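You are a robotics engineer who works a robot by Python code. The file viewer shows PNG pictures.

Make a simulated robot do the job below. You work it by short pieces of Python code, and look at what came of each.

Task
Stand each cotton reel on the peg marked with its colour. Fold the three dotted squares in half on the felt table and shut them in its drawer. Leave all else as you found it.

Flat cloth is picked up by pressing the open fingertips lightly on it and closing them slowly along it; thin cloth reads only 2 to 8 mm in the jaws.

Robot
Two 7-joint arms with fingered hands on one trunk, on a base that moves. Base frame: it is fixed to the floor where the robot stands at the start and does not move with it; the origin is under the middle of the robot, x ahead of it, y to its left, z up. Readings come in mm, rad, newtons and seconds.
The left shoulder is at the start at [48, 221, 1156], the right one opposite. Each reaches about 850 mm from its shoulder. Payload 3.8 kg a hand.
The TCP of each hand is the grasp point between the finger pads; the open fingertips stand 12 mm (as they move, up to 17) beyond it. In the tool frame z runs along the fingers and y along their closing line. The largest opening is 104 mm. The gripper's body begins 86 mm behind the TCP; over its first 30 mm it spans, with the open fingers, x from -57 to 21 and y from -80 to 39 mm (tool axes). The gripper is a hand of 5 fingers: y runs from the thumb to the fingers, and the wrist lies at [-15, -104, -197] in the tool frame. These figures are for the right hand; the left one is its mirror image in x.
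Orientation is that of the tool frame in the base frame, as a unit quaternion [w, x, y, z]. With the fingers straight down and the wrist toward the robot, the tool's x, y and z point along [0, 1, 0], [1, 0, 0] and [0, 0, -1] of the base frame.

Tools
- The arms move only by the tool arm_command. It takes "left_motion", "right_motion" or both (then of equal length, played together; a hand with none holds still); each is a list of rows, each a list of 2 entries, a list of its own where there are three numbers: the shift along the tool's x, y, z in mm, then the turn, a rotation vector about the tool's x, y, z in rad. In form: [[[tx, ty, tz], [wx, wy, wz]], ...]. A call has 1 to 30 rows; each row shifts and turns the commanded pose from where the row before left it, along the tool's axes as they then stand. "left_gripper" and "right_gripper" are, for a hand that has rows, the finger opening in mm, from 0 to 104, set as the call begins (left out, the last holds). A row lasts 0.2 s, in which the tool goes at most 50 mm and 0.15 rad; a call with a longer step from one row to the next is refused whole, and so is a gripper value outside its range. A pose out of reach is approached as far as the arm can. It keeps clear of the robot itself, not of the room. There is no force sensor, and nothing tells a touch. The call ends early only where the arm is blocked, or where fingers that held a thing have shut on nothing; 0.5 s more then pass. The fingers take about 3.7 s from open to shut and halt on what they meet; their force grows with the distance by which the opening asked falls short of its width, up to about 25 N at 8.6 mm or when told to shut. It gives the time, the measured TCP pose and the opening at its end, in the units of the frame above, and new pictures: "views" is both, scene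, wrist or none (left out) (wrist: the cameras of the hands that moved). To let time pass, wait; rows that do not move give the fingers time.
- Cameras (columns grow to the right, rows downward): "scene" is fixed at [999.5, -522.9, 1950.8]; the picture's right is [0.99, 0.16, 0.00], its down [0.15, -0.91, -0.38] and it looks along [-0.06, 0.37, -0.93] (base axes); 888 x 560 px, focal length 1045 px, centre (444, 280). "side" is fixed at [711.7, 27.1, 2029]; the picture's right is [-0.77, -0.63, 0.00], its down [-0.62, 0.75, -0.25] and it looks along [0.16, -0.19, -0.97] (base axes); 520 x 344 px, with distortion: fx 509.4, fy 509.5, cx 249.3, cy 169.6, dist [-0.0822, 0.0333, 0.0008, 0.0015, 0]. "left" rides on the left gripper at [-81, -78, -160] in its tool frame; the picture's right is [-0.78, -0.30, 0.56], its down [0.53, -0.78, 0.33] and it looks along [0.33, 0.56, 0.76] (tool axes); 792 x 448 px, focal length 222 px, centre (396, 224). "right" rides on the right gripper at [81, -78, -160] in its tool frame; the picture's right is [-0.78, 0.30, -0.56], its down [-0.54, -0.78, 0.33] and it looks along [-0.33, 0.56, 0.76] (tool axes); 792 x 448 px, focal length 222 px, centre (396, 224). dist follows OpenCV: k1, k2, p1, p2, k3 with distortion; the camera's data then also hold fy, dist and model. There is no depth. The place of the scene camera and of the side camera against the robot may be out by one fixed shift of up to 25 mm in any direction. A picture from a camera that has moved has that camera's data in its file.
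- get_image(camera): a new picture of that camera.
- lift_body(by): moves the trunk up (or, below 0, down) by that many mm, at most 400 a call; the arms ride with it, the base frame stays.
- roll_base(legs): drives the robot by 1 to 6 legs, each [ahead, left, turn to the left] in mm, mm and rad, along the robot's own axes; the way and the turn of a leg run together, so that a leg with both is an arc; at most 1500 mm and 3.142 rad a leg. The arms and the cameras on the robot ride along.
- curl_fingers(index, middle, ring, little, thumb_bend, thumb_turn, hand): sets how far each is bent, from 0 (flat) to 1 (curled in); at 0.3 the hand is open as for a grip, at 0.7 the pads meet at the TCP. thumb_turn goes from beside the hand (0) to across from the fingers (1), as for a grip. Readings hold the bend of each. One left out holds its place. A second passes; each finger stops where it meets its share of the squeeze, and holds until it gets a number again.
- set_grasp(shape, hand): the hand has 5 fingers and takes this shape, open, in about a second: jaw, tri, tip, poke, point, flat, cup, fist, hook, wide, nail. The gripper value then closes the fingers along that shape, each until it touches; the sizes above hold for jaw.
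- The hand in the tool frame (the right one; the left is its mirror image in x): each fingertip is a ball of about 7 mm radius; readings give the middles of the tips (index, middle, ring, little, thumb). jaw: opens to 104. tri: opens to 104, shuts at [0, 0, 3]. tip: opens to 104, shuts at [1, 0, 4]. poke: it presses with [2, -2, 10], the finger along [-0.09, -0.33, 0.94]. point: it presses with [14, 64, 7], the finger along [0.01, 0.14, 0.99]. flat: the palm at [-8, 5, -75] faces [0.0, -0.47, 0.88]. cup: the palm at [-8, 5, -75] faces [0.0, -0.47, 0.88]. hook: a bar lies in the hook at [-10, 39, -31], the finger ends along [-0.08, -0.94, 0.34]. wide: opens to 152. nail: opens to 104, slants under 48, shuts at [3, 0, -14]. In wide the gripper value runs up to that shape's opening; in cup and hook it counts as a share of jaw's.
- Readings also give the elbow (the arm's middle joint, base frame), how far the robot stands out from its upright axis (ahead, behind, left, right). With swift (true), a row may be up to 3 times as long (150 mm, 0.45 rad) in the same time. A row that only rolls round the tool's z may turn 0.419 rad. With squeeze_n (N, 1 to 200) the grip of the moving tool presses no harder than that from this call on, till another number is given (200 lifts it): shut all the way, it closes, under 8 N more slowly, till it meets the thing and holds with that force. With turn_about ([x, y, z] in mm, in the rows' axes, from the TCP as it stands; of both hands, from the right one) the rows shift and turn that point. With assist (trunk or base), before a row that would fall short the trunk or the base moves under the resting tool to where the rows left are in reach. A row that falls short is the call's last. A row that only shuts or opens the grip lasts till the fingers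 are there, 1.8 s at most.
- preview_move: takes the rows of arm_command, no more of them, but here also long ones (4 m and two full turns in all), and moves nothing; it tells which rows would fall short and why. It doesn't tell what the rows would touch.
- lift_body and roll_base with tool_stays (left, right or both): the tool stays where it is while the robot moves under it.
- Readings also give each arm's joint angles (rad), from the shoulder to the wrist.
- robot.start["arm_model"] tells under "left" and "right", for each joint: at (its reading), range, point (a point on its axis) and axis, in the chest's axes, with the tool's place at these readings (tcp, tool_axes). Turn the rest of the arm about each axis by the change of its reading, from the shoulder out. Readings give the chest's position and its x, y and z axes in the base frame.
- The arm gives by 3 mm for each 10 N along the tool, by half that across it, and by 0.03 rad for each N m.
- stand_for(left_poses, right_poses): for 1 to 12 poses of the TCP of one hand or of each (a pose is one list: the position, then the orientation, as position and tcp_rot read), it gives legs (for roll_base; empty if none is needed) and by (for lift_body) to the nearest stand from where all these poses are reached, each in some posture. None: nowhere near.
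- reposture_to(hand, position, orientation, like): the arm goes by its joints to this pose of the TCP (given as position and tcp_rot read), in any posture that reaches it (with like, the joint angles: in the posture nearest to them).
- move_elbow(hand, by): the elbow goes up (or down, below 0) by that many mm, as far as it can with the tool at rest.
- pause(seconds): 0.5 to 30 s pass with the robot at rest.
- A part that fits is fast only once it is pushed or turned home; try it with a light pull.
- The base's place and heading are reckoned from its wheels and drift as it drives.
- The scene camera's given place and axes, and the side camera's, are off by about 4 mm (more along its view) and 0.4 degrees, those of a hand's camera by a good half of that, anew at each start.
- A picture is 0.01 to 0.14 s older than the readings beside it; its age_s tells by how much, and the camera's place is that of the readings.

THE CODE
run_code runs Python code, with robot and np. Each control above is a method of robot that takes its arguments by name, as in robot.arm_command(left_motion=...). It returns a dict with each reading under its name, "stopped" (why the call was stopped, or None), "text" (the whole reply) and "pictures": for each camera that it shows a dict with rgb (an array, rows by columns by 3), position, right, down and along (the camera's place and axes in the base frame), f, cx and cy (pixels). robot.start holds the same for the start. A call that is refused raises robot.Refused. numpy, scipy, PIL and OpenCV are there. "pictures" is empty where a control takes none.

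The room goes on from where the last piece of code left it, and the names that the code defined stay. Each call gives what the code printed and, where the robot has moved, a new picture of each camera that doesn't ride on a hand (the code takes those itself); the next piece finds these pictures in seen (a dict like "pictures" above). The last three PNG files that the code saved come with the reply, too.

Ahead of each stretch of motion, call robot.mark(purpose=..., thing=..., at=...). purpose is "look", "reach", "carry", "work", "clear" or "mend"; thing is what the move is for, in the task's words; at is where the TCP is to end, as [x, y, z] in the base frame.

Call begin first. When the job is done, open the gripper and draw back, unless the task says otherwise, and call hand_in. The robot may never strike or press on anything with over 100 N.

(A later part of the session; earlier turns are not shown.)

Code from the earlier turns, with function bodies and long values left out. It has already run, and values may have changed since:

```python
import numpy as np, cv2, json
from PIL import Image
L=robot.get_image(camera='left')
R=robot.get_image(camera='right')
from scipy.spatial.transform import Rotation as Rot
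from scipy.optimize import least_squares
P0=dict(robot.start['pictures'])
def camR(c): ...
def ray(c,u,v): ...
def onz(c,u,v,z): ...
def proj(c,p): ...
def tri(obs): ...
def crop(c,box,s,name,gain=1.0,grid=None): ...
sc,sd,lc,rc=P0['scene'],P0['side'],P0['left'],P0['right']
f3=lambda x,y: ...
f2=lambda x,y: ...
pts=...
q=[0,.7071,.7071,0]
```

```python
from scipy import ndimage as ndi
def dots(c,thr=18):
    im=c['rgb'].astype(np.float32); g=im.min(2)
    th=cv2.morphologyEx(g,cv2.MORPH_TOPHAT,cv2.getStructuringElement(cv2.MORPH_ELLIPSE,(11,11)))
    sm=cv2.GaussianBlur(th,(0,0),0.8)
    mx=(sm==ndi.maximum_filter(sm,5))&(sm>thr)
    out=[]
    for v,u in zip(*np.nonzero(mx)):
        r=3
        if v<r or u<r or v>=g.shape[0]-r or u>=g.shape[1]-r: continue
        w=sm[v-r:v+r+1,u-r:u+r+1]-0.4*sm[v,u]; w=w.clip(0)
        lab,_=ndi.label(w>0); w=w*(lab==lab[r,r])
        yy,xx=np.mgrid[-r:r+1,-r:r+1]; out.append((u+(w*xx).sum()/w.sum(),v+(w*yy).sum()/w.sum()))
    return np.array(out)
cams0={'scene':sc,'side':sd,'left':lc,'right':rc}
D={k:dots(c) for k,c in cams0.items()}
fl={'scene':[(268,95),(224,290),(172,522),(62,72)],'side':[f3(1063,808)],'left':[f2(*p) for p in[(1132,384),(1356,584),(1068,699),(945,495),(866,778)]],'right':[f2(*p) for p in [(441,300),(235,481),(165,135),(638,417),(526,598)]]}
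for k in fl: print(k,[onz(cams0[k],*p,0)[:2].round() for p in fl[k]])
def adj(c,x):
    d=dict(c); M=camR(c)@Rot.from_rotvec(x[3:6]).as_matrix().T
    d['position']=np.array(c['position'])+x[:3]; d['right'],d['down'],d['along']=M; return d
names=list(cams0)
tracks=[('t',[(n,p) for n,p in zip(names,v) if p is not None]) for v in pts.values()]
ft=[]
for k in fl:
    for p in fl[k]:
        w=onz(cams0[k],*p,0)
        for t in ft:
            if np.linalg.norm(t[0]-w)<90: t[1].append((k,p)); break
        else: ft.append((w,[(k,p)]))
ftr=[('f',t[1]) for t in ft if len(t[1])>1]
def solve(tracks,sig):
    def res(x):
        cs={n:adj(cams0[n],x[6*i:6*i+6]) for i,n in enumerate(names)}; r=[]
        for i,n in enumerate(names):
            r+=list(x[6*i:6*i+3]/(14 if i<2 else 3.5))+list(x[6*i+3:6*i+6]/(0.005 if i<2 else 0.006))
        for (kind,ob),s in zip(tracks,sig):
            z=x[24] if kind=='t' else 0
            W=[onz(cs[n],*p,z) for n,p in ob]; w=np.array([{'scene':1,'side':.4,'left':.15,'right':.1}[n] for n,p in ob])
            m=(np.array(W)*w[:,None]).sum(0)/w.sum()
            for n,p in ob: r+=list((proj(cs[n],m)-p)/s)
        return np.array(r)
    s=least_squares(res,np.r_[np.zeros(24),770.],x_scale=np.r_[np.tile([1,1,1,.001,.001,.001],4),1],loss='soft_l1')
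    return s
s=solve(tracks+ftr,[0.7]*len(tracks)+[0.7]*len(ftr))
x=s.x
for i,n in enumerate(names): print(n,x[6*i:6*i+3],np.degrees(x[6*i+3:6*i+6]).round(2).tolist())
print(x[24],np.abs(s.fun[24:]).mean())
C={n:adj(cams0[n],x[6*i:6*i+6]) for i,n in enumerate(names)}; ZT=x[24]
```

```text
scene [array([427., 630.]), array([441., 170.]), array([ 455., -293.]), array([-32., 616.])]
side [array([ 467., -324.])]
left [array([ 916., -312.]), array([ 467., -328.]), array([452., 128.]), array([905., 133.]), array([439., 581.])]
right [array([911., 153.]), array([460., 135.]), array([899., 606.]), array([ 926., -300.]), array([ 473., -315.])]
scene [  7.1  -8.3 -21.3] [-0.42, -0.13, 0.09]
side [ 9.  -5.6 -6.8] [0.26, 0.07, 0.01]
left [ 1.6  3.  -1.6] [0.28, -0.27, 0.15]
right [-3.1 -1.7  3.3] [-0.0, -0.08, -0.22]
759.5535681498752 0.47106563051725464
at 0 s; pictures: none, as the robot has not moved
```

```python
from scipy.spatial import cKDTree
def oncloth(w):
    return (810<w[0]<1045) and ((-65<w[1]<160) or (-335<w[1]<-105) or (-615<w[1]<-380))
Wd={n:[(p,onz(C[n],*p,ZT)) for p in D[n]] for n in names}
Wd={n:[(p,w) for p,w in Wd[n] if oncloth(w)] for n in names}
print({n:len(v) for n,v in Wd.items()})
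dt=[]
for p,w in Wd['side']:
    ob=[('side',tuple(p))]
    for n in ('scene','left','right'):
        A=np.array([ww for _,ww in Wd[n]]); d=np.linalg.norm(A-w,axis=1); i=d.argmin()
        if d[i]<6: ob.append((n,tuple(Wd[n][i][0])))
    if len(ob)>1: dt.append(('t',ob))
print(len(dt))
dt=dt[::3]
s=solve(dt+ftr,[0.25]*len(dt)+[0.6]*len(ftr)); x=s.x
for i,n in enumerate(names): print(n,x[6*i:6*i+3],np.degrees(x[6*i+3:6*i+6]).round(2).tolist())
print(x[24],np.abs(s.fun[24:]).mean())
C={n:adj(cams0[n],x[6*i:6*i+6]) for i,n in enumerate(names)}; ZT=x[24]; X0=x.copy()
def cz(x0,y0,s): return lambda X,Y:(x0+(X+.5)/s-.5,y0+(Y+.5)/s-.5)
a=cz(520,100,3); b=cz(150,10,8); c_=cz(300,0,6)
reelobs={'yellow':(a(113,1113),b(515,768),c_(815,202)),'teal':(a(183,1296),b(560,574),c_(928,293)),'purple':(a(366,1239),b(355,530),c_(903,196)),'orange':(a(503,1203),b(206,490),c_(888,135)),
'pink':(None,b(374,371),c_(976,255)),'blue':(None,b(588,261),c_(1072,394)),'green':(None,b(755,443),None),'red':(None,b(854,292),c_(1124,533)),'black':(None,b(984,151),None)}
for k,v in reelobs.items():
    ob=[(C[n],*p) for n,p in zip(('scene','side','right'),v) if p is not None]
    print(k,tri(ob) if len(ob)>1 else '', onz(C['side'],*v[1],ZT+48))
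la=cz(320,0,7)
pegtop_sc=[a(421,104),a(413,207),a(408,311),a(402,421),a(394,533),a(385,648),a(379,767),a(371,891),a(361,1015)]
pegbot_sc=[a(411,137),a(403,241),a(395,345),a(389,452),a(382,562),a(373,679),a(366,795),a(356,913),a(347,1037)]
pegtop_l=[la(115,663),la(200,571),la(293,470),la(389,369),la(489,251),la(600,144)]
pegbot_l=[la(168,720),la(251,632),la(341,537),la(438,437),la(536,333),la(635,219)]
for i in range(6): print(i,tri([(C['scene'],*pegtop_sc[i]),(C['left'],*pegtop_l[i])]),tri([(C['scene'],*pegbot_sc[i]),(C['left'],*pegbot_l[i])]))
lb=cz(440,0,5)
print('handle L root',tri([(C['left'],*lb(508,522)),(C['right'],*c_(186,487))]))
print('handle R root',tri([(C['left'],*lb(884,245)),(C['right'],*c_(470,728))]))
print('handle L bend',tri([(C['left'],*lb(582,562)),(C['right'],*c_(148,538)),(C['side'],*f3(840,669))]))
print('handle R bend',tri([(C['left'],*lb(968,283)),(C['right'],*c_(437,772)),(C['side'],*f3(918,572))]))
print('drawer L bottom',tri([(C['left'],*lb(160,853)),(C['right'],*f2(511,79))]))
for k,v in pts.items(): print(k,[onz(C[n],*p,ZT) for n,p in zip(names,v) if p is not None][:2])
print('table nl',onz(C['scene'],363,84,ZT),'fl',onz(C['scene'],730,127,ZT),'near',onz(C['scene'],273,559,ZT),'far',onz(C['scene'],713,559,ZT),'nr',onz(C['side'],*f3(1145,240),ZT),onz(C['side'],*f3(800,0),ZT),onz(C['side'],*f3(695,0),ZT))
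print('wall R',onz(C['right'],*f2(717,590),0),onz(C['right'],*f2(605,890),0),onz(C['side'],*f3(1125,522),0),onz(C['side'],*f3(1110,530),0),onz(C['left'],*f2(1190,197),0),onz(C['left'],*f2(1474,352),0))
print('wall back',onz(C['right'],*f2(380,90),0),onz(C['right'],*f2(775,385),0))
print('legs',onz(C['right'],*f2(403,332),0),onz(C['right'],*f2(730,517),0),onz(C['left'],*f2(1345,322),0))
for z in (150,250,300): print('base',z,onz(C['scene'],95,220,z),onz(C['scene'],70,200,z),onz(C['scene'],35,400,z))
```

```text
{'scene': 250, 'side': 350, 'left': 187, 'right': 237}
327
scene [  7.4  -6.  -15.6] [-0.65, -0.17, 0.16]
side [ 7.2 -3.1 -5.9] [0.05, 0.06, 0.04]
left [ 2.   3.7 -3.1] [-0.06, -0.27, 0.04]
right [-3.7 -2.4  5.5] [-0.26, -0.07, -0.3]
761.398071647146 0.21823026289082723
yellow (array([1093.7, -288.3,  802.7]), [0.2, 0.8, 1.0]) [1091.6 -287.4  809.4]
teal (array([1126.1, -349.3,  802.9]), [0.2, 0.1, 0.1]) [1123.9 -347.4  809.4]
purple (array([1188.2, -318.8,  802.9]), [0.2, 0.3, 0.2]) [1185.4 -317.1  809.4]
orange (array([1235.7, -298.4,  801.9]), [0.6, 0.6, 0.3]) [1232.4 -297.1  809.4]
pink (array([1221. , -365.3,  801.9]), [0.8, 0.8]) [1218.  -363.8  809.4]
blue (array([1192.1, -440.9,  802.8]), [0.4, 0.4]) [1189.6 -438.8  809.4]
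green  [1104.8 -423.   809.4]
red (array([1116.8, -489.5,  802.3]), [0.7, 0.7]) [1114.5 -485.7  809.4]
black  [1114.1 -553.7  809.4]
0 (array([1167.7,  143.6,  805. ]), [0.1, 0.1]) (array([1169.1,  144.7,  775.7]), [0.1, 0.1])
1 (array([1168.7,   96.3,  804.8]), [0.5, 0.5]) (array([1170.3,   96.7,  775.5]), [1.0, 1.0])
2 (array([1170.6,   48.3,  805. ]), [0.4, 0.4]) (array([1171.2,   48.4,  775.8]), [0.8, 0.8])
3 (array([1172.7,    0.9,  803.9]), [0.2, 0.2]) (array([1172.9,   -0. ,  775.5]), [0.0, 0.0])
4 (array([1173.5,  -47.9,  806.1]), [0.1, 0.1]) (array([1174.5,  -47.8,  775.6]), [0.1, 0.1])
5 (array([1174.6,  -94.9,  803.4]), [0.4, 0.4]) (array([1175.8,  -96.2,  777.1]), [1.7, 1.7])
handle L root (array([ 811.4, -172.4,  694.2]), [0.1, 0.1])
handle R root (array([ 814.3, -291.8,  693.3]), [0.0, 0.0])
handle L bend (array([ 780.6, -176.3,  692.5]), [0.1, 1.1, 1.1])
handle R bend (array([ 782. , -289.8,  694.1]), [0.8, 0.9, 0.9])
drawer L bottom (array([807.2, -22.9, 656.8]), [0.0, 0.0])
teal_nl [array([805.4, 166.4, 761.4]), array([805.4, 167.4, 761.4])]
teal_fl [array([1056.7,  171.5,  761.4]), array([1052.5,  171.9,  761.4])]
teal_fr [array([1063. ,  -74.9,  761.4]), array([1059.7,  -76.2,  761.4])]
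teal_nr [array([812.4, -80.5, 761.4]), array([812.7, -81.3, 761.4])]
or_nl [array([ 817.9, -102. ,  761.4]), array([ 815.5, -101.5,  761.4])]
or_fl [array([1068.1, -106.2,  761.4]), array([1065.9, -105.2,  761.4])]
or_fr [array([1066.7, -353.4,  761.4]), array([1064.4, -355.7,  761.4])]
or_nr [array([ 814.8, -350. ,  761.4]), array([ 813.9, -348.1,  761.4])]
pu_nl [array([ 821.1, -379.2,  761.4]), array([ 818.9, -379.9,  761.4])]
pu_fl [array([1070.3, -378.1,  761.4]), array([1071.1, -381.1,  761.4])]
pu_nr [array([ 825.5, -627.2,  761.4]), array([ 829.5, -628.6,  761.4])]
pu_fr [array([1072.6, -626.9,  761.4]), array([1074.5, -626.5,  761.4])]
table nl [785.4 181.4 761.4] fl [1261.5  194.6  761.4] near [ 802.2 -425.9  761.4] far [1276.6 -348.4  761.4] nr [ 807.3 -643.7  761.4] [1200.6 -636.7  761.4] [1276.9 -574.   761.4]
wall R [ 645.9 -675.8    0. ] [ 111.6 -694.8    0. ] [ 637.8 -687.8    0. ] [ 647.1 -665.6    0. ] [1232.9 -650.8    0. ] [ 697.2 -662.3    0. ]
wall back [1283.4  539.3    0. ] [1277.8 -595.3   -0. ]
legs [809.2 142.9   0. ] [ 823.  -632.6    0. ] [ 829.9 -605.5    0. ]
base 150 [229.5 178.9 150. ] [171.1 211.5 150. ] [ 223.5 -174.3  150. ]
base 250 [273.  139.2 250. ] [217.9 170.  250. ] [ 267.4 -194.1  250. ]
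base 300 [294.8 119.4 300. ] [241.3 149.3 300. ] [ 289.3 -204.1  300. ]
at 0 s; pictures: none, as the robot has not moved
```

```python
for xx in (650,700,750,800,850,900,950):
    r=robot.stand_for(right_poses=[[xx,-221,810]+q]); print(xx,r['text'].replace('\n',' '))
for dy in (150,200,250,300,400):
    r=robot.preview_move(right_motion=[[[136,dy+100,40],[0,0,0]]]); print(555+dy,r['text'].replace('\n',' '))
```

```text
650 legs: [] by: -100.0
700 legs: [[75.0, 0.0, 0.0]] by: 0.0
750 legs: [[75.0, 0.0, 0.0]] by: -100.0
800 legs: [[75.0, 0.0, 0.0]] by: -200.0
850 legs: [[225.0, 0.0, 0.0]] by: 0.0
900 legs: [[225.0, 0.0, 0.0]] by: -100.0
950 legs: [[225.0, 0.0, 0.0]] by: -200.0
705 every row is in reach right fingertips at the last pose, as now bent (base frame): [[762.0, -214.0, 808.0], [763.0, -231.0, 806.0], [763.0, -248.0, 810.0], [761.0, -263.0, 829.0], [645.0, -221.0, 809.0]]
755 every row is in reach right fingertips at the last pose, as now bent (base frame): [[812.0, -214.0, 807.0], [813.0, -231.0, 806.0], [813.0, -248.0, 810.0], [811.0, -263.0, 829.0], [695.0, -220.0, 809.0]]
805 right hand would fall short: row 1 (row 1: the arm is stretched; short by 51.0 mm and 0.0 rad; the last pose is in reach with the trunk moved by -200.0 mm; with assist the robot looks for a place from which the rows are in reach) right fingertips at the last pose, as now bent (base frame): [[862.0, -214.0, 807.0], [863.0, -231.0, 806.0], [863.0, -248.0, 810.0], [861.0, -263.0, 829.0], [745.0, -220.0, 809.0]]
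855 right hand would fall short: row 1 (row 1: the arm is stretched; short by 103.0 mm and 0.0 rad; the last pose is in reach with the trunk moved by -200.0 mm; with assist the robot looks for a place from which the rows are in reach) right fingertips at the last pose, as now bent (base frame): [[912.0, -214.0, 807.0], [913.0, -231.0, 806.0], [913.0, -248.0, 810.0], [911.0, -263.0, 829.0], [795.0, -220.0, 808.0]]
955 right hand would fall short: row 1 (row 1: the arm is stretched; short by 206.0 mm and 0.0 rad; no clear posture reaches the last pose from here; it does with the base 200.0 mm ahead and 0.0 to the left and the trunk moved by -150.0; with assist the robot looks for a place from which the rows are in reach) right fingertips at the last pose, as now bent (base frame): [[1012.0, -213.0, 807.0], [1013.0, -230.0, 806.0], [1013.0, -247.0, 810.0], [1011.0, -262.0, 829.0], [895.0, -220.0, 808.0]]
at 0 s; pictures: scene, side
```

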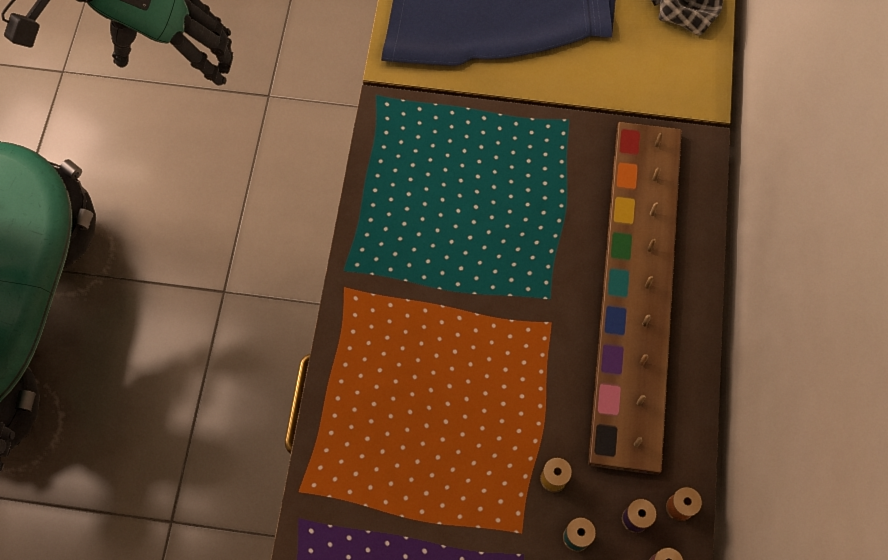

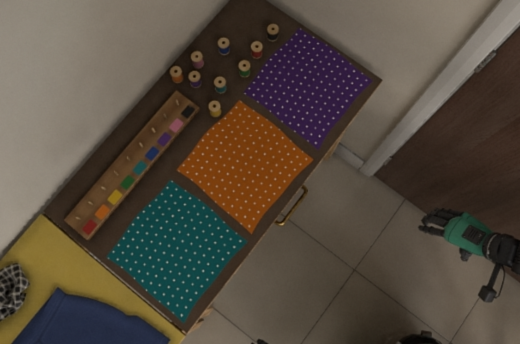

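```python
from scipy.spatial.transform import Slerp
ST=dict(robot.start)
def upd(r):
    for k,v in r.items():
        if k not in('pictures','text'): ST[k]=v
    return r
def qR(qq): return Rot.from_quat([qq[1],qq[2],qq[3],qq[0]])
def Rq(Rr): a=Rr.as_quat(); return [float(a[3]),float(a[0]),float(a[1]),float(a[2])]
def pose(h): return np.array(ST[h+'_position'],float), qR(ST[h+'_tcp_rot'])
DOWN=Rot.from_matrix(np.array([[0,1,0],[1,0,0],[0,0,-1.]]).T)
def ori(yaw=0,pitch=0,roll=0):
    # yaw about base z; pitch>0 swings the fingers forward; roll about the hand's forward axis
    return Rot.from_euler('z',yaw,degrees=True)*Rot.from_euler('y',-pitch,degrees=True)*Rot.from_euler('x',roll,degrees=True)*DOWN
def ypr(Rr):
    e=(Rr*DOWN.inv()).as_euler('ZYX',degrees=True); return np.array([e[0],-e[1],e[2]])
def dense(start,wps,blend=25):
    P=[np.array(start[0],float)];Q=[start[1]];V=[]
    for w in wps:
        P.append(np.array(w[0],float));Q.append(w[1] if w[1] is not None else Q[-1]);V.append(w[2] if len(w)>2 else 42)
    return P,Q,V
def samples(start,wps,n=None,vrot=0.13):
    # wps: (pos, rot, mm per row); returns poses at row ends; corners get rounded by the sampling
    P,Q,V=dense(start,wps); T=[0]
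    for i in range(len(V)):
        T.append(T[-1]+max(np.linalg.norm(P[i+1]-P[i])/V[i],(Q[i].inv()*Q[i+1]).magnitude()/vrot,1e-3))
    T=np.array(T); N=n or max(1,int(np.ceil(T[-1]-1e-6)))
    ts=np.linspace(0,T[-1],N+1)[1:].clip(0,T[-1]); P=np.array(P)
    sl=Slerp(T,Rot.concatenate(Q))
    return [(np.array([np.interp(t,T,P[:,k]) for k in range(3)]),sl(t)) for t in ts]
def torows(start,S):
    rows=[];p,Rr=start
    for p2,R2 in S:
        rows.append([[round(float(v),3) for v in Rr.inv().apply(p2-p)],[round(float(v),5) for v in (Rr.inv()*R2).as_rotvec()]]);p,Rr=p2,R2
    return rows
CMD={}
def cur(h):
    return CMD.get(h) or pose(h)
def status(h):
    p,Rr=pose(h); return f"{h}: {p} ypr {ypr(Rr)} gap {ST[h+'_finger_gap']} elbow {np.array(ST[h+'_elbow'])} q {ST[h+'_joint angles']}"
def go(left=None,right=None,lg=None,rg=None,preview=False,views=None,quiet=False,**kw):
    W={h:w for h,w in(('left',left),('right',right)) if w is not None}
    n=max(len(samples(cur(h),w)) for h,w in W.items())
    S={h:samples(cur(h),w,n) for h,w in W.items()}
    rows={h:torows(cur(h),S[h]) for h in W}
    if preview:
        r=robot.preview_move(**{h+'_motion':rows[h][:30] for h in W}); print(n,'rows;',r['text']); return r
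    for i in range(0,n,30):
        a={h+'_motion':rows[h][i:i+30] for h in W}
        if i==0:
            if lg is not None:a['left_gripper']=lg
            if rg is not None:a['right_gripper']=rg
        if views and i+30>=n:a['views']=views
        r=upd(robot.arm_command(**a,**kw))
        if r['stopped']:
            print('STOPPED',r['stopped']); CMD.clear(); break
    else:
        for h in W: CMD[h]=S[h][-1]
    if not quiet:
        for h in W: print(status(h), 'err',pose(h)[0]-S[h][-1][0])
    return r
def body():
    print({k:ST[k] for k in('time_s','robot x, y, heading','stands out','chest position','chest axes','trunk travel left (down, up)')})
go(left=[([560,330,915],ori(15))],right=[([560,-330,900],ori(-8))],preview=True)
```

```text
6 rows; every row is in reach
left fingertips at the last pose, as now bent (base frame): [[617.0, 339.0, 913.0], [614.0, 356.0, 912.0], [611.0, 373.0, 916.0], [604.0, 386.0, 935.0], [503.0, 315.0, 913.0]]
right fingertips at the last pose, as now bent (base frame): [[618.0, -332.0, 897.0], [617.0, -349.0, 896.0], [614.0, -365.0, 900.0], [610.0, -380.0, 919.0], [501.0, -321.0, 898.0]]
at 0 s; pictures: scene, side
```

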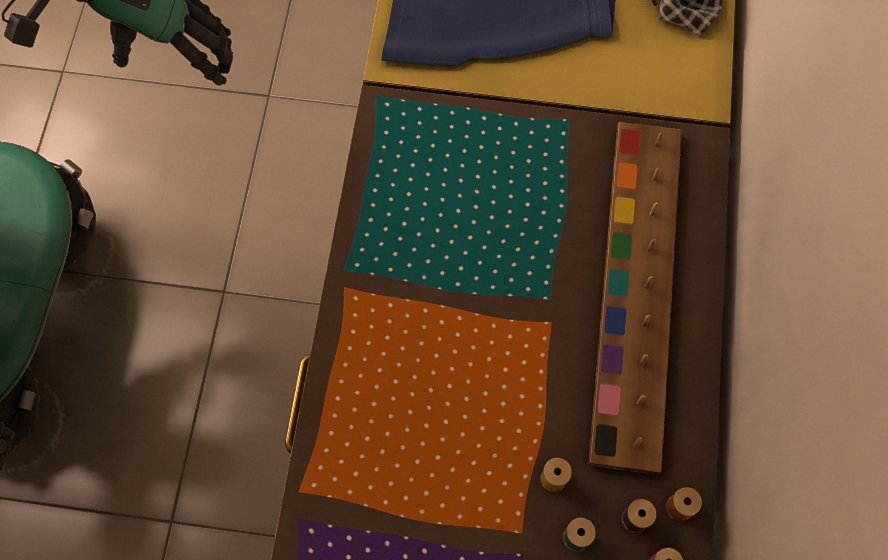

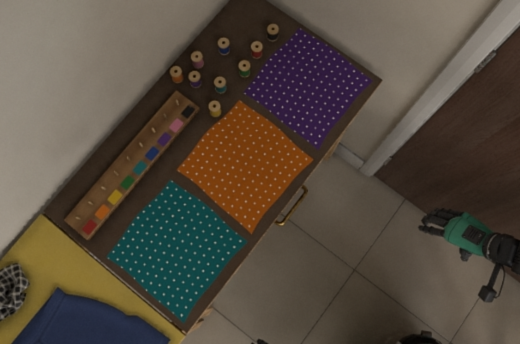

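```python
robot.mark(purpose='reach',thing='cotton reels',at=[1040,-330,900])
go(left=[([540,330,915],ori(15))],right=[([560,-340,900],ori(-8))])
r=upd(robot.set_grasp(shape='tri',hand='right')); print(ST['right_fingertips'],ST['right_bend'])
r=upd(robot.lift_body(by=-110,tool_stays='both')); print(r['stopped']); body()
r=upd(robot.roll_base(legs=[[330,20,0]])); print(r['stopped']); body(); CMD.clear()
print(status('left'));print(status('right'))
def snap(*cs):
    return {c:robot.get_image(camera=c)['pictures'][c] for c in cs}
S1=snap('left','right')
for c in S1: crop(S1[c],(0,0,792,448),2,c+'.png',1.3)
```

```text
left: [539.7 330.6 915.2] ypr [14.7  0.2 -0.3] gap 103.7 elbow [160.1 389.  942.8] q [0.494, 0.62, -0.066, 1.941, 0.426, -1.607, 0.469] err [-0.3  0.6  0.2]
right: [ 560.1 -339.   900.5] ypr [-7.7 -0.2  0.1] gap 103.7 elbow [ 157.9 -444.1  999.9] q [0.604, 0.901, -0.318, 1.819, 0.705, -1.365, 0.527] err [0.1 1.  0.5]
[[8.1, 57.6, 2.6], [-8.7, 59.3, 3.2], [-25.1, -7.2, -49.9], [-36.1, -8.7, -56.0], [0.0, -59.2, 2.4]] [0.31, 0.3, 0.92, 0.92, 0.3, 0.97]
None
{'time_s': 5.2, 'robot x, y, heading': [-1.3, -2.9, 0.001], 'stands out': [640.0, 320.0, 480.0, 540.0], 'chest position': [53.4, 0.0, 1040.1], 'chest axes': [[0.958, 0.0, -0.2869], [0.0, 1.0, 0.0], [0.2869, 0.0, 0.958]], 'trunk travel left (down, up)': [-123.0, 333.0]}
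None
{'time_s': 8.6, 'robot x, y, heading': [326.7, 16.8, 0.001], 'stands out': [640.0, 330.0, 480.0, 540.0], 'chest position': [383.2, 18.5, 1040.2], 'chest axes': [[0.9581, 0.0013, -0.2863], [-0.0013, 1.0, 0.0002], [0.2863, 0.0002, 0.9581]], 'trunk travel left (down, up)': [-122.0, 334.0]}
left: [870.  349.3 915.7] ypr [15.3  0.2 -0.1] gap 103.7 elbow [574.9 423.  858. ] q [0.892, 0.675, -0.01, 2.08, 0.567, -1.974, 0.492]
right: [ 890.3 -320.4  900.1] ypr [-7.5 -0.2 -0. ] gap 102.2 elbow [ 544.1 -440.9  910.1] q [0.913, 0.979, -0.185, 1.988, 0.88, -1.679, 0.546]
at 9 s; pictures: scene, side, left.png, right.png
```

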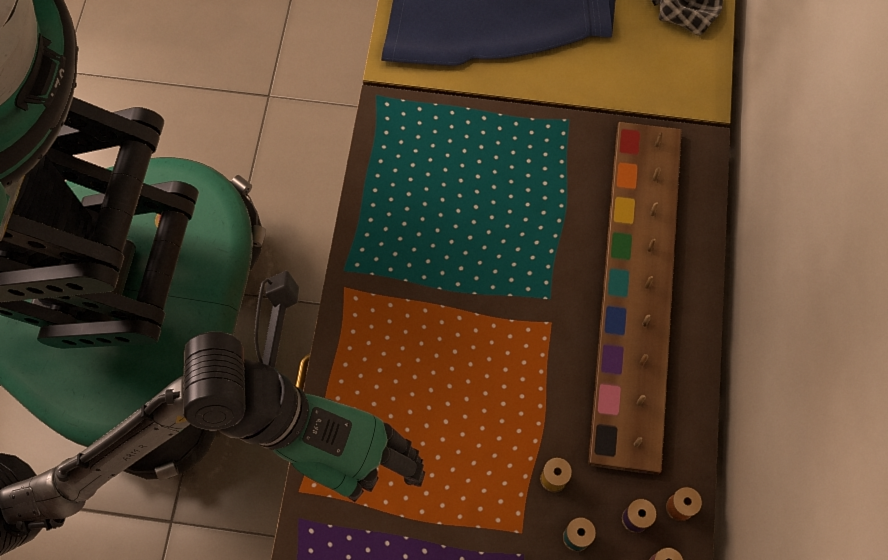

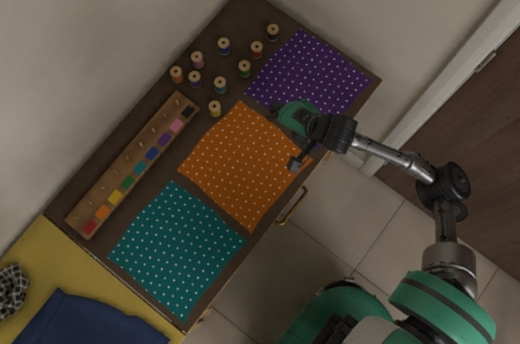

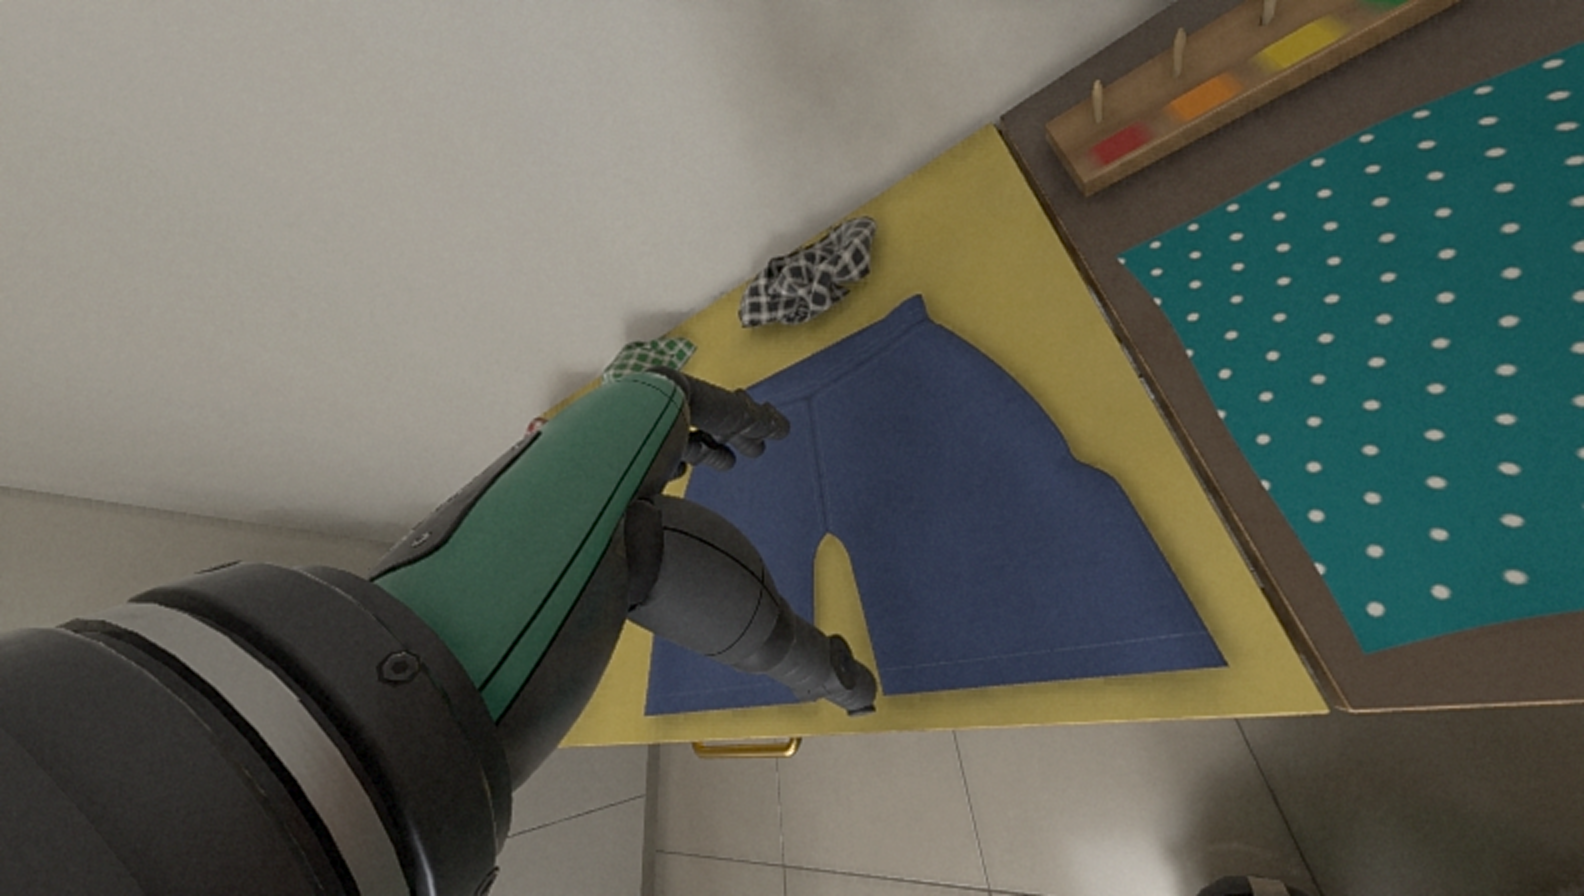

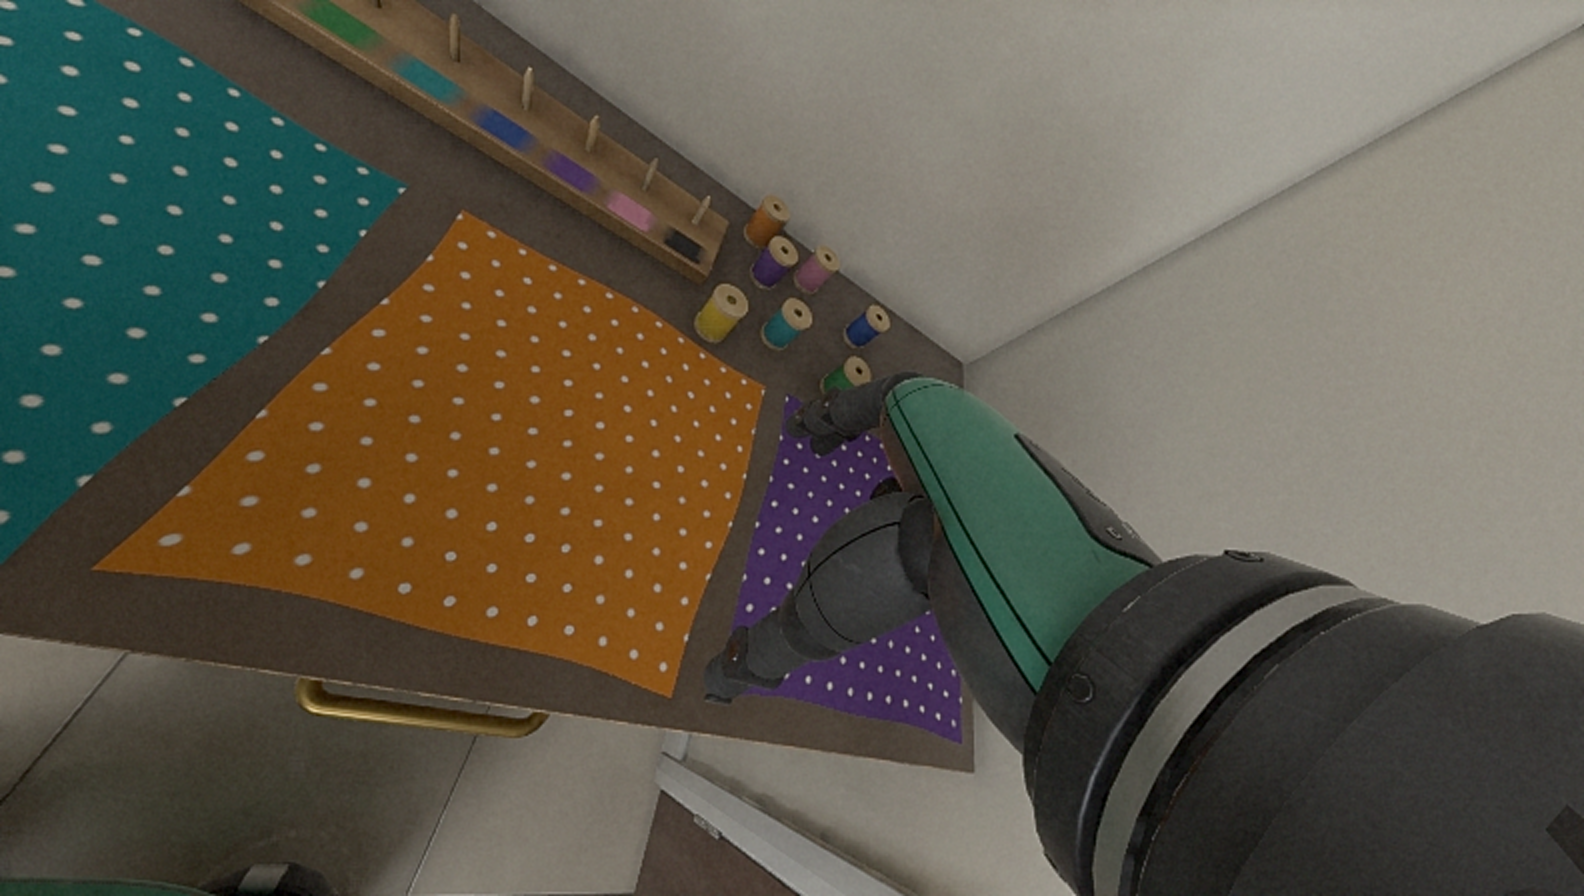

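```python
def ony(c,u,v,y):
    o,d=ray(c,u,v); return o+d*(y-o[1])/d[1]
def onx(c,u,v,x):
    o,d=ray(c,u,v); return o+d*(x-o[0])/d[0]
print('knee',ony(C['scene'],143,195,18),'knee2',ony(C['scene'],178,268,18),'base front',ony(C['scene'],239,305,18),'wheel',onz(C['scene'],263,235,110))
print('wall corner',tri([(S1['right'],*f2(965,363)),(rc,*f2(1011,216))]))
print('corner on z',onz(S1['right'],*f2(965,363),760),onz(S1['right'],*f2(973,771),760))
REEL={'yellow':(1093.7,-288.3),'teal':(1126.1,-349.3),'purple':(1188.2,-318.8),'orange':(1235.7,-298.4),'pink':(1221,-365.3),'blue':(1192.1,-440.9),'green':(1107,-425.5),'red':(1116.8,-489.5),'black':(1116.4,-557)}
COL=['red','orange','yellow','green','teal','blue','purple','pink','black']
PEG={c:np.array([1168.3+1.4*i,144-48*i]) for i,c in enumerate(COL)}
for k,p in {'yellow':(731,299),'teal':(799,311),'purple':(784,248),'orange':(775,207),'pink':(827,257),'blue':(879,317),'green':(858,368)}.items(): print(k,onz(S1['right'],*f2(*p),802.5),REEL[k])
# wrist distance from shoulder for candidate stands
ch=np.array(ST['chest position']);ax=np.array(ST['chest axes'])
sh=ch+ax.T@np.array([39.7,-221,0]); print('shoulder',sh)
for dx,dy in((130,10),(150,10),(170,20)):
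    s_=sh+[dx,dy,0]; out=[]
    for nm,p,z in [('P'+k,PEG[k],850) for k in('red','yellow','black')]+[(k,REEL[k],790) for k in('orange','pink','blue','black')]:
        yaw=np.degrees(np.arctan2(p[1]-s_[1],p[0]-s_[0]))
        w=np.r_[p,z]+ori(yaw).apply([-15,-104,-197]); out.append((nm,round(yaw),round(np.linalg.norm(w-s_))))
    print(dx,dy,out)
```

```text
knee [509.9  18.  672. ] knee2 [493.7  18.  405.8] base front [566.9  18.  268.2] wheel [537.3 216.1 110. ]
wall corner (array([1299.2, -635.1,  749.1]), [2.2, 2.2])
corner on z [1285.  -624.3  760. ] [ 814.3 -633.8  760. ]
yellow [1093.4 -282.5  802.5] (1093.7, -288.3)
teal [1127.6 -342.   802.5] (1126.1, -349.3)
purple [1187.5 -310.6  802.5] (1188.2, -318.8)
orange [1230.3 -289.4  802.5] (1235.7, -298.4)
pink [1217.9 -355.9  802.5] (1221, -365.3)
blue [1190.5 -431.   802.5] (1192.1, -440.9)
green [1108.9 -414.9  802.5] (1107, -425.5)
shoulder [ 421.5 -202.4 1028.8]
130 10 [('Pred', 29, 599), ('Pyellow', 21, 561), ('Pblack', -4, 526), ('orange', -9, 590), ('pink', -14, 589), ('blue', -21, 585), ('black', -33, 570)]
150 10 [('Pred', 29, 582), ('Pyellow', 22, 543), ('Pblack', -4, 506), ('orange', -9, 570), ('pink', -15, 570), ('blue', -22, 566), ('black', -34, 553)]
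170 20 [('Pred', 30, 559), ('Pyellow', 22, 520), ('Pblack', -6, 487), ('orange', -10, 552), ('pink', -16, 553), ('blue', -23, 552), ('black', -36, 543)]
at 9 s; pictures: none, as the robot has not moved
```

```python
r=upd(robot.roll_base(legs=[[150,5,0]])); print(r['stopped']); body(); CMD.clear()
print(status('left'));print(status('right'))
S2=snap('left','right')
for c in S2: crop(S2[c],(0,0,792,448),2,c+'.png',1.3)
print({k:v for k,v in S2['right'].items() if k!='rgb'})
```

```text
None
{'time_s': 10.9, 'robot x, y, heading': [479.1, 24.2, 0.0], 'stands out': [640.0, 330.0, 480.0, 540.0], 'chest position': [535.2, 24.4, 1040.0], 'chest axes': [[0.9578, 0.0019, -0.2875], [-0.002, 1.0, 0.0], [0.2875, 0.0006, 0.9578]], 'trunk travel left (down, up)': [-122.0, 334.0]}
left: [1021.3  355.6  914.6] ypr [15.3  0.2 -0.1] gap 103.7 elbow [725.  428.  857.9] q [0.89, 0.675, -0.009, 2.08, 0.567, -1.974, 0.492]
right: [1042.2 -314.5  899.3] ypr [-7.5 -0.3 -0. ] gap 102.2 elbow [ 694.  -436.1  910.2] q [0.913, 0.979, -0.185, 1.988, 0.88, -1.679, 0.546]
{'position': array([ 976.7, -224.3, 1059.2]), 'right': array([ 0.2, -0.8,  0.6]), 'down': array([-0.8, -0.4, -0.3]), 'along': array([ 0.5, -0.4, -0.8]), 'f': 222.1, 'cx': 396.0, 'cy': 224.0, 'age_s': 0.034}
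at 11 s; pictures: scene, side, left.png, right.png
```

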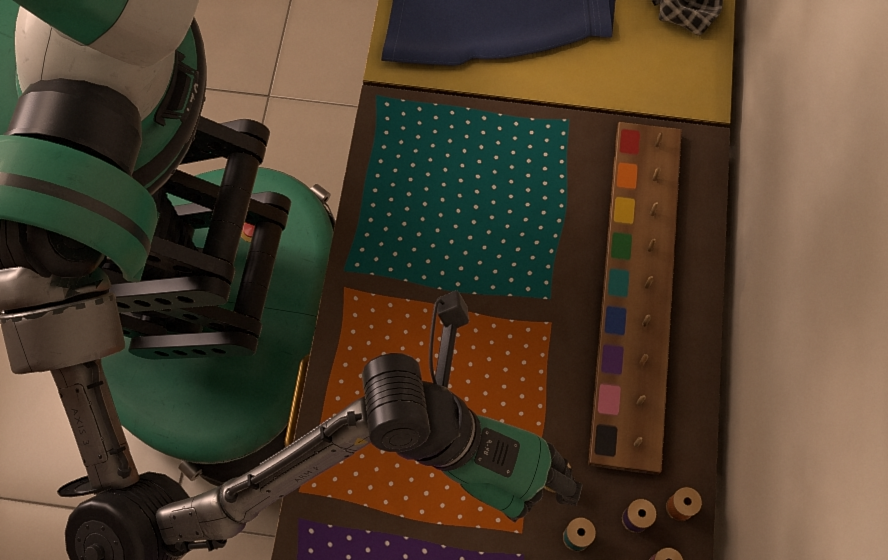

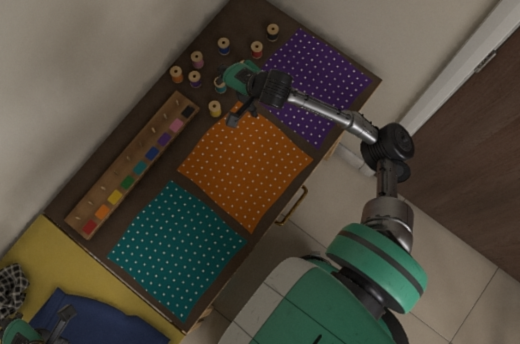

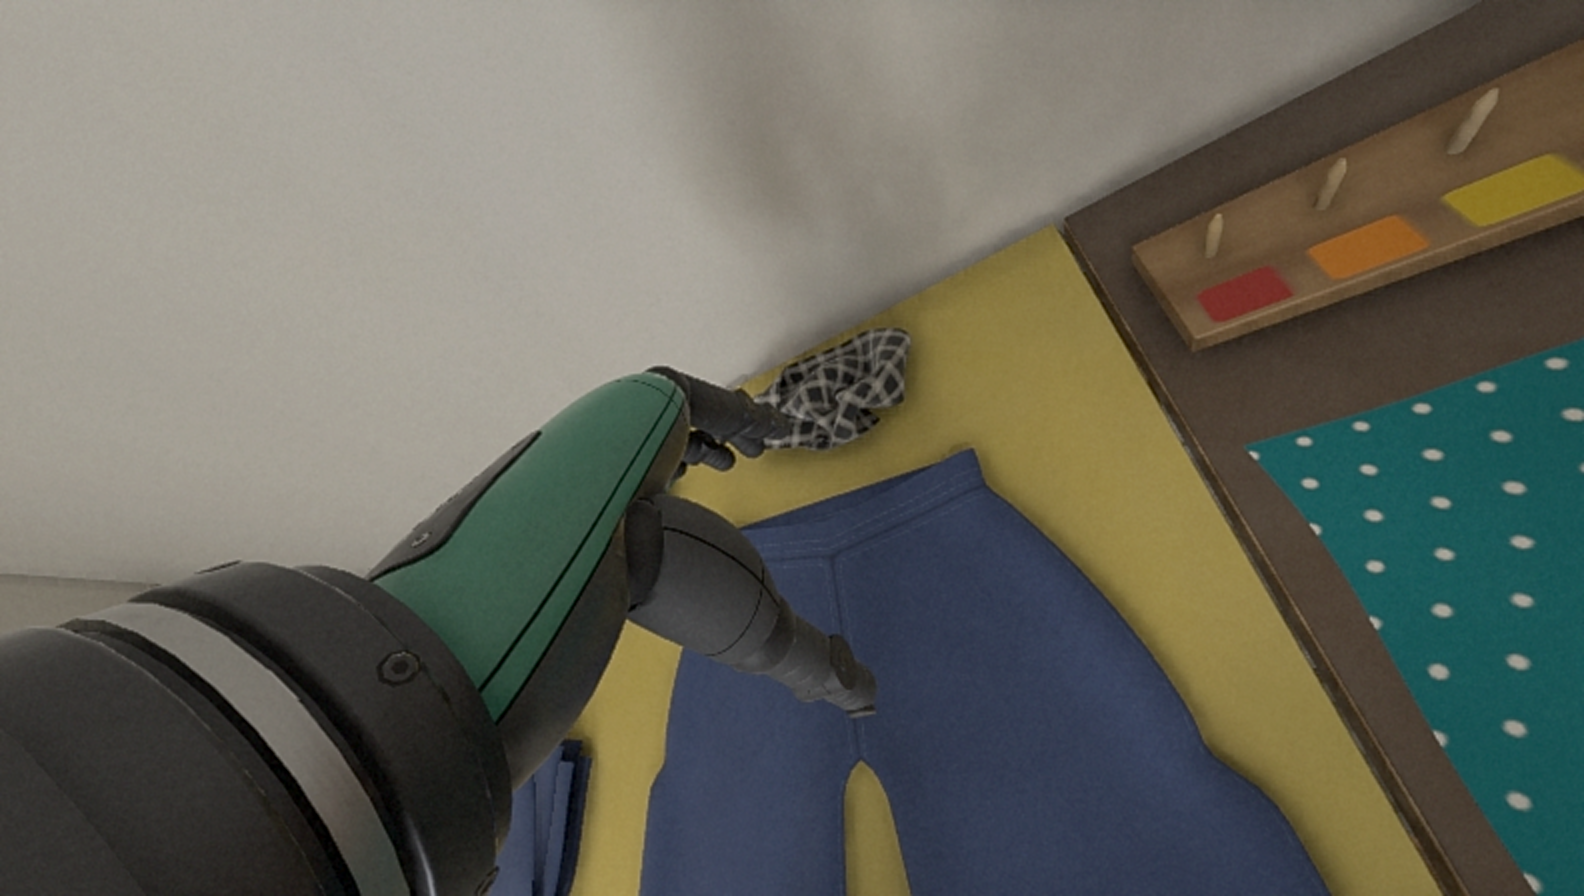

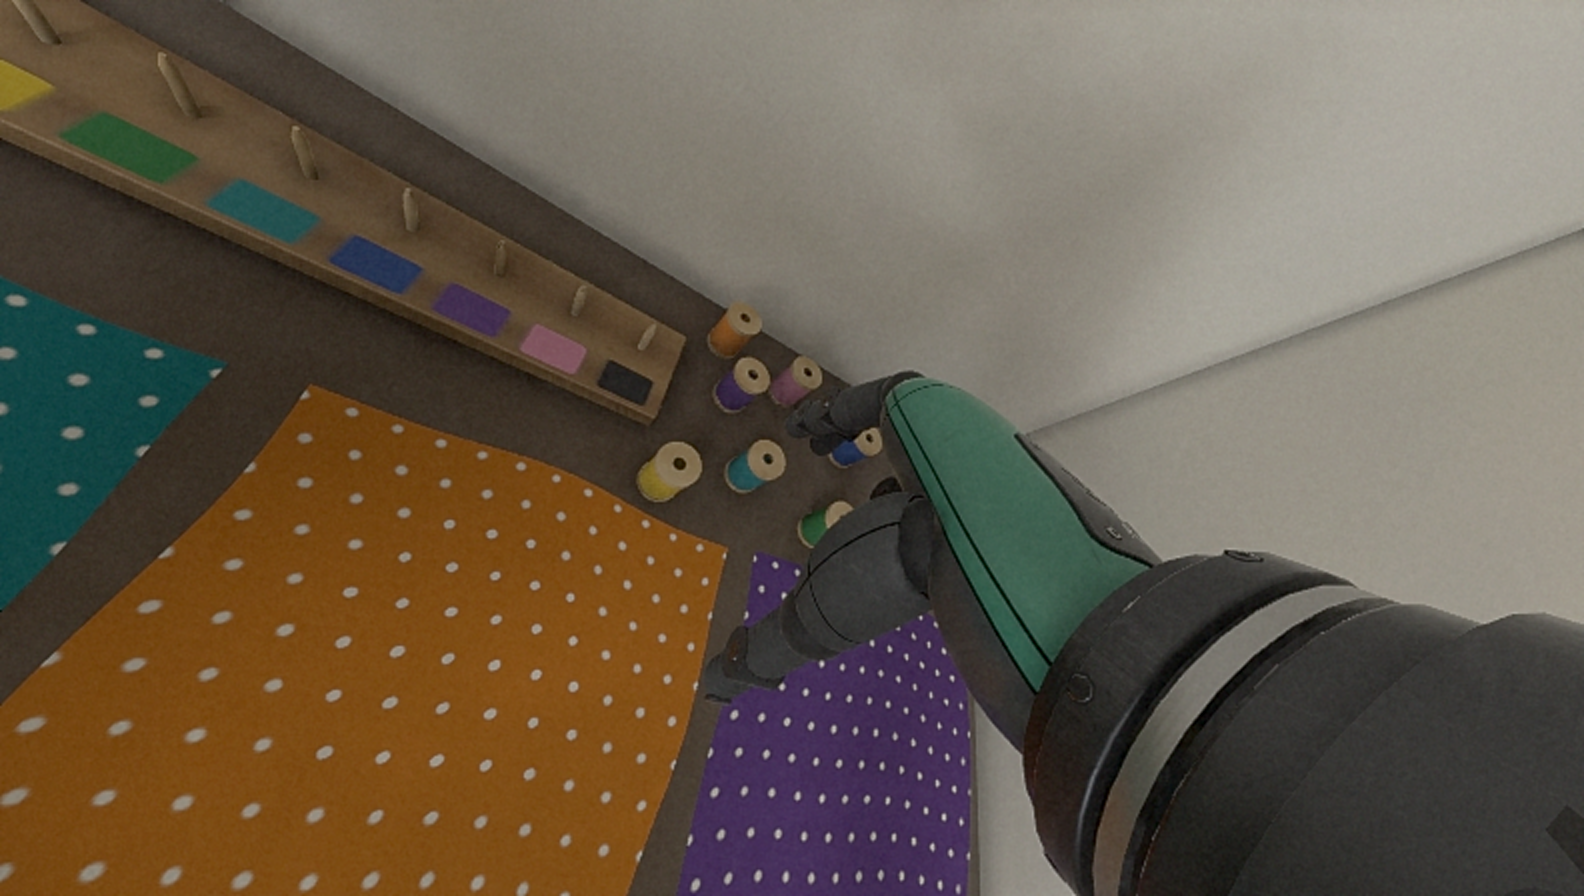

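```python
ZW=761.4
def oncloth2(w): return (805<w[0]<1068) and (-625<w[1]<168)
MAP=[onz(C['scene'],*p,ZW) for p in D['scene']]; MAP=[w for w in MAP if oncloth(w)]
tr=cKDTree(np.array(MAP))
ex=[onz(C['side'],*p,ZW) for p in D['side']]; MAP+= [w for w in ex if oncloth(w) and tr.query(w)[0]>10]
MAP=np.array(MAP); print(len(MAP))
def dots2(c,k=17,thr=22):
    im=c['rgb'].astype(np.float32); g=im.min(2)
    th=cv2.morphologyEx(g,cv2.MORPH_TOPHAT,cv2.getStructuringElement(cv2.MORPH_ELLIPSE,(k,k)))
    sm=cv2.GaussianBlur(th,(0,0),0.6); loc=ndi.maximum_filter(sm,9)
    m=(sm>thr)&(sm>0.5*loc); lab,n=ndi.label(m); out=[]
    for i,sl in enumerate(ndi.find_objects(lab)):
        mm=lab[sl]==i+1
        if mm.sum()<3 or mm.sum()>200 or sl[0].start==0 or sl[1].start==0 or sl[0].stop==g.shape[0] or sl[1].stop==g.shape[1]: continue
        w=sm[sl]*mm; yy,xx=np.mgrid[sl]; out.append(((w*xx).sum()/w.sum(),(w*yy).sum()/w.sum()))
    return np.array(out)
def projN(c,P):
    q=(np.asarray(P,float)-c['position'])@camR(c).T
    return np.c_[c['f']*q[:,0]/q[:,2]+c['cx'],c['f']*q[:,1]/q[:,2]+c['cy']],q[:,2]
def onzN(c,U,z):
    d=np.c_[(U[:,0]-c['cx'])/c['f'],(U[:,1]-c['cy'])/c['f'],np.ones(len(U))]@camR(c)
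    return c['position']+d*((z-c['position'][2])/d[:,2])[:,None]
def locate(c,x0,MAPx=None,verbose=True,search=False):
    M=MAP if MAPx is None else MAPx; T=cKDTree(M); U=dots2(c); x=np.array(x0,float)
    if search:
        Wp=onzN(adj(c,x),U,ZW); best=max(((T.query(Wp+[dx,dy,0])[0]<4).sum(),dx,dy) for dx in range(-10,11,2) for dy in range(-10,11,2)); x[:2]+=best[1:]
    for tol in (7,5,3,2):
        Wp=onzN(adj(c,x),U,ZW); d,i=T.query(Wp); m=d<tol
        f=lambda y:np.r_[(projN(adj(c,y),M[i[m]])[0]-U[m]).ravel()/0.3,(y[:3]-x0[:3])/8,(y[3:]-x0[3:])/0.01]
        s=least_squares(f,x,x_scale=[1,1,1,.003,.003,.003],loss='soft_l1'); x=s.x
    if verbose: print('loc n',m.sum(),'rms px',round(float(np.sqrt((s.fun[:-6]**2).mean())*.3),2),'shift',x[:3],'rot deg',np.degrees(x[3:]).round(2).tolist())
    return adj(c,x),x
K1r,x1=locate(S1['right'],np.array([0,-7,0,0,0,0.]),search=True)
K2r,XR=locate(S2['right'],np.array([0,-8,0,0,0,0.]),search=True)
K1l,_=locate(S1['left'],np.array([0,-7,0,0,0,0.]),search=True)
K2l,XL=locate(S2['left'],_,search=True)
crop(S2['right'],(0,0,240,130),6,'a.png',1.5,10)
crop(S2['right'],(230,100,450,290),6,'b.png',1.5,10)
crop(S2['left'],(560,20,792,180),6,'c.png',1.3,10)
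```

```text
352
loc n 205 rms px 0.16 shift [-4.7 -2.5  5.7] rot deg [-0.1, 0.01, -0.4]
loc n 173 rms px 0.14 shift [-5.1 -2.6  5.7] rot deg [-0.11, -0.13, -0.44]
loc n 60 rms px 0.86 shift [  6.7 -17.3   2.7] rot deg [0.4, 0.63, -0.48]
loc n 20 rms px 1.24 shift [  1.2  -5.3 -11. ] rot deg [-2.44, -0.38, -0.1]
at 11 s; pictures: a.png, b.png, c.png
```

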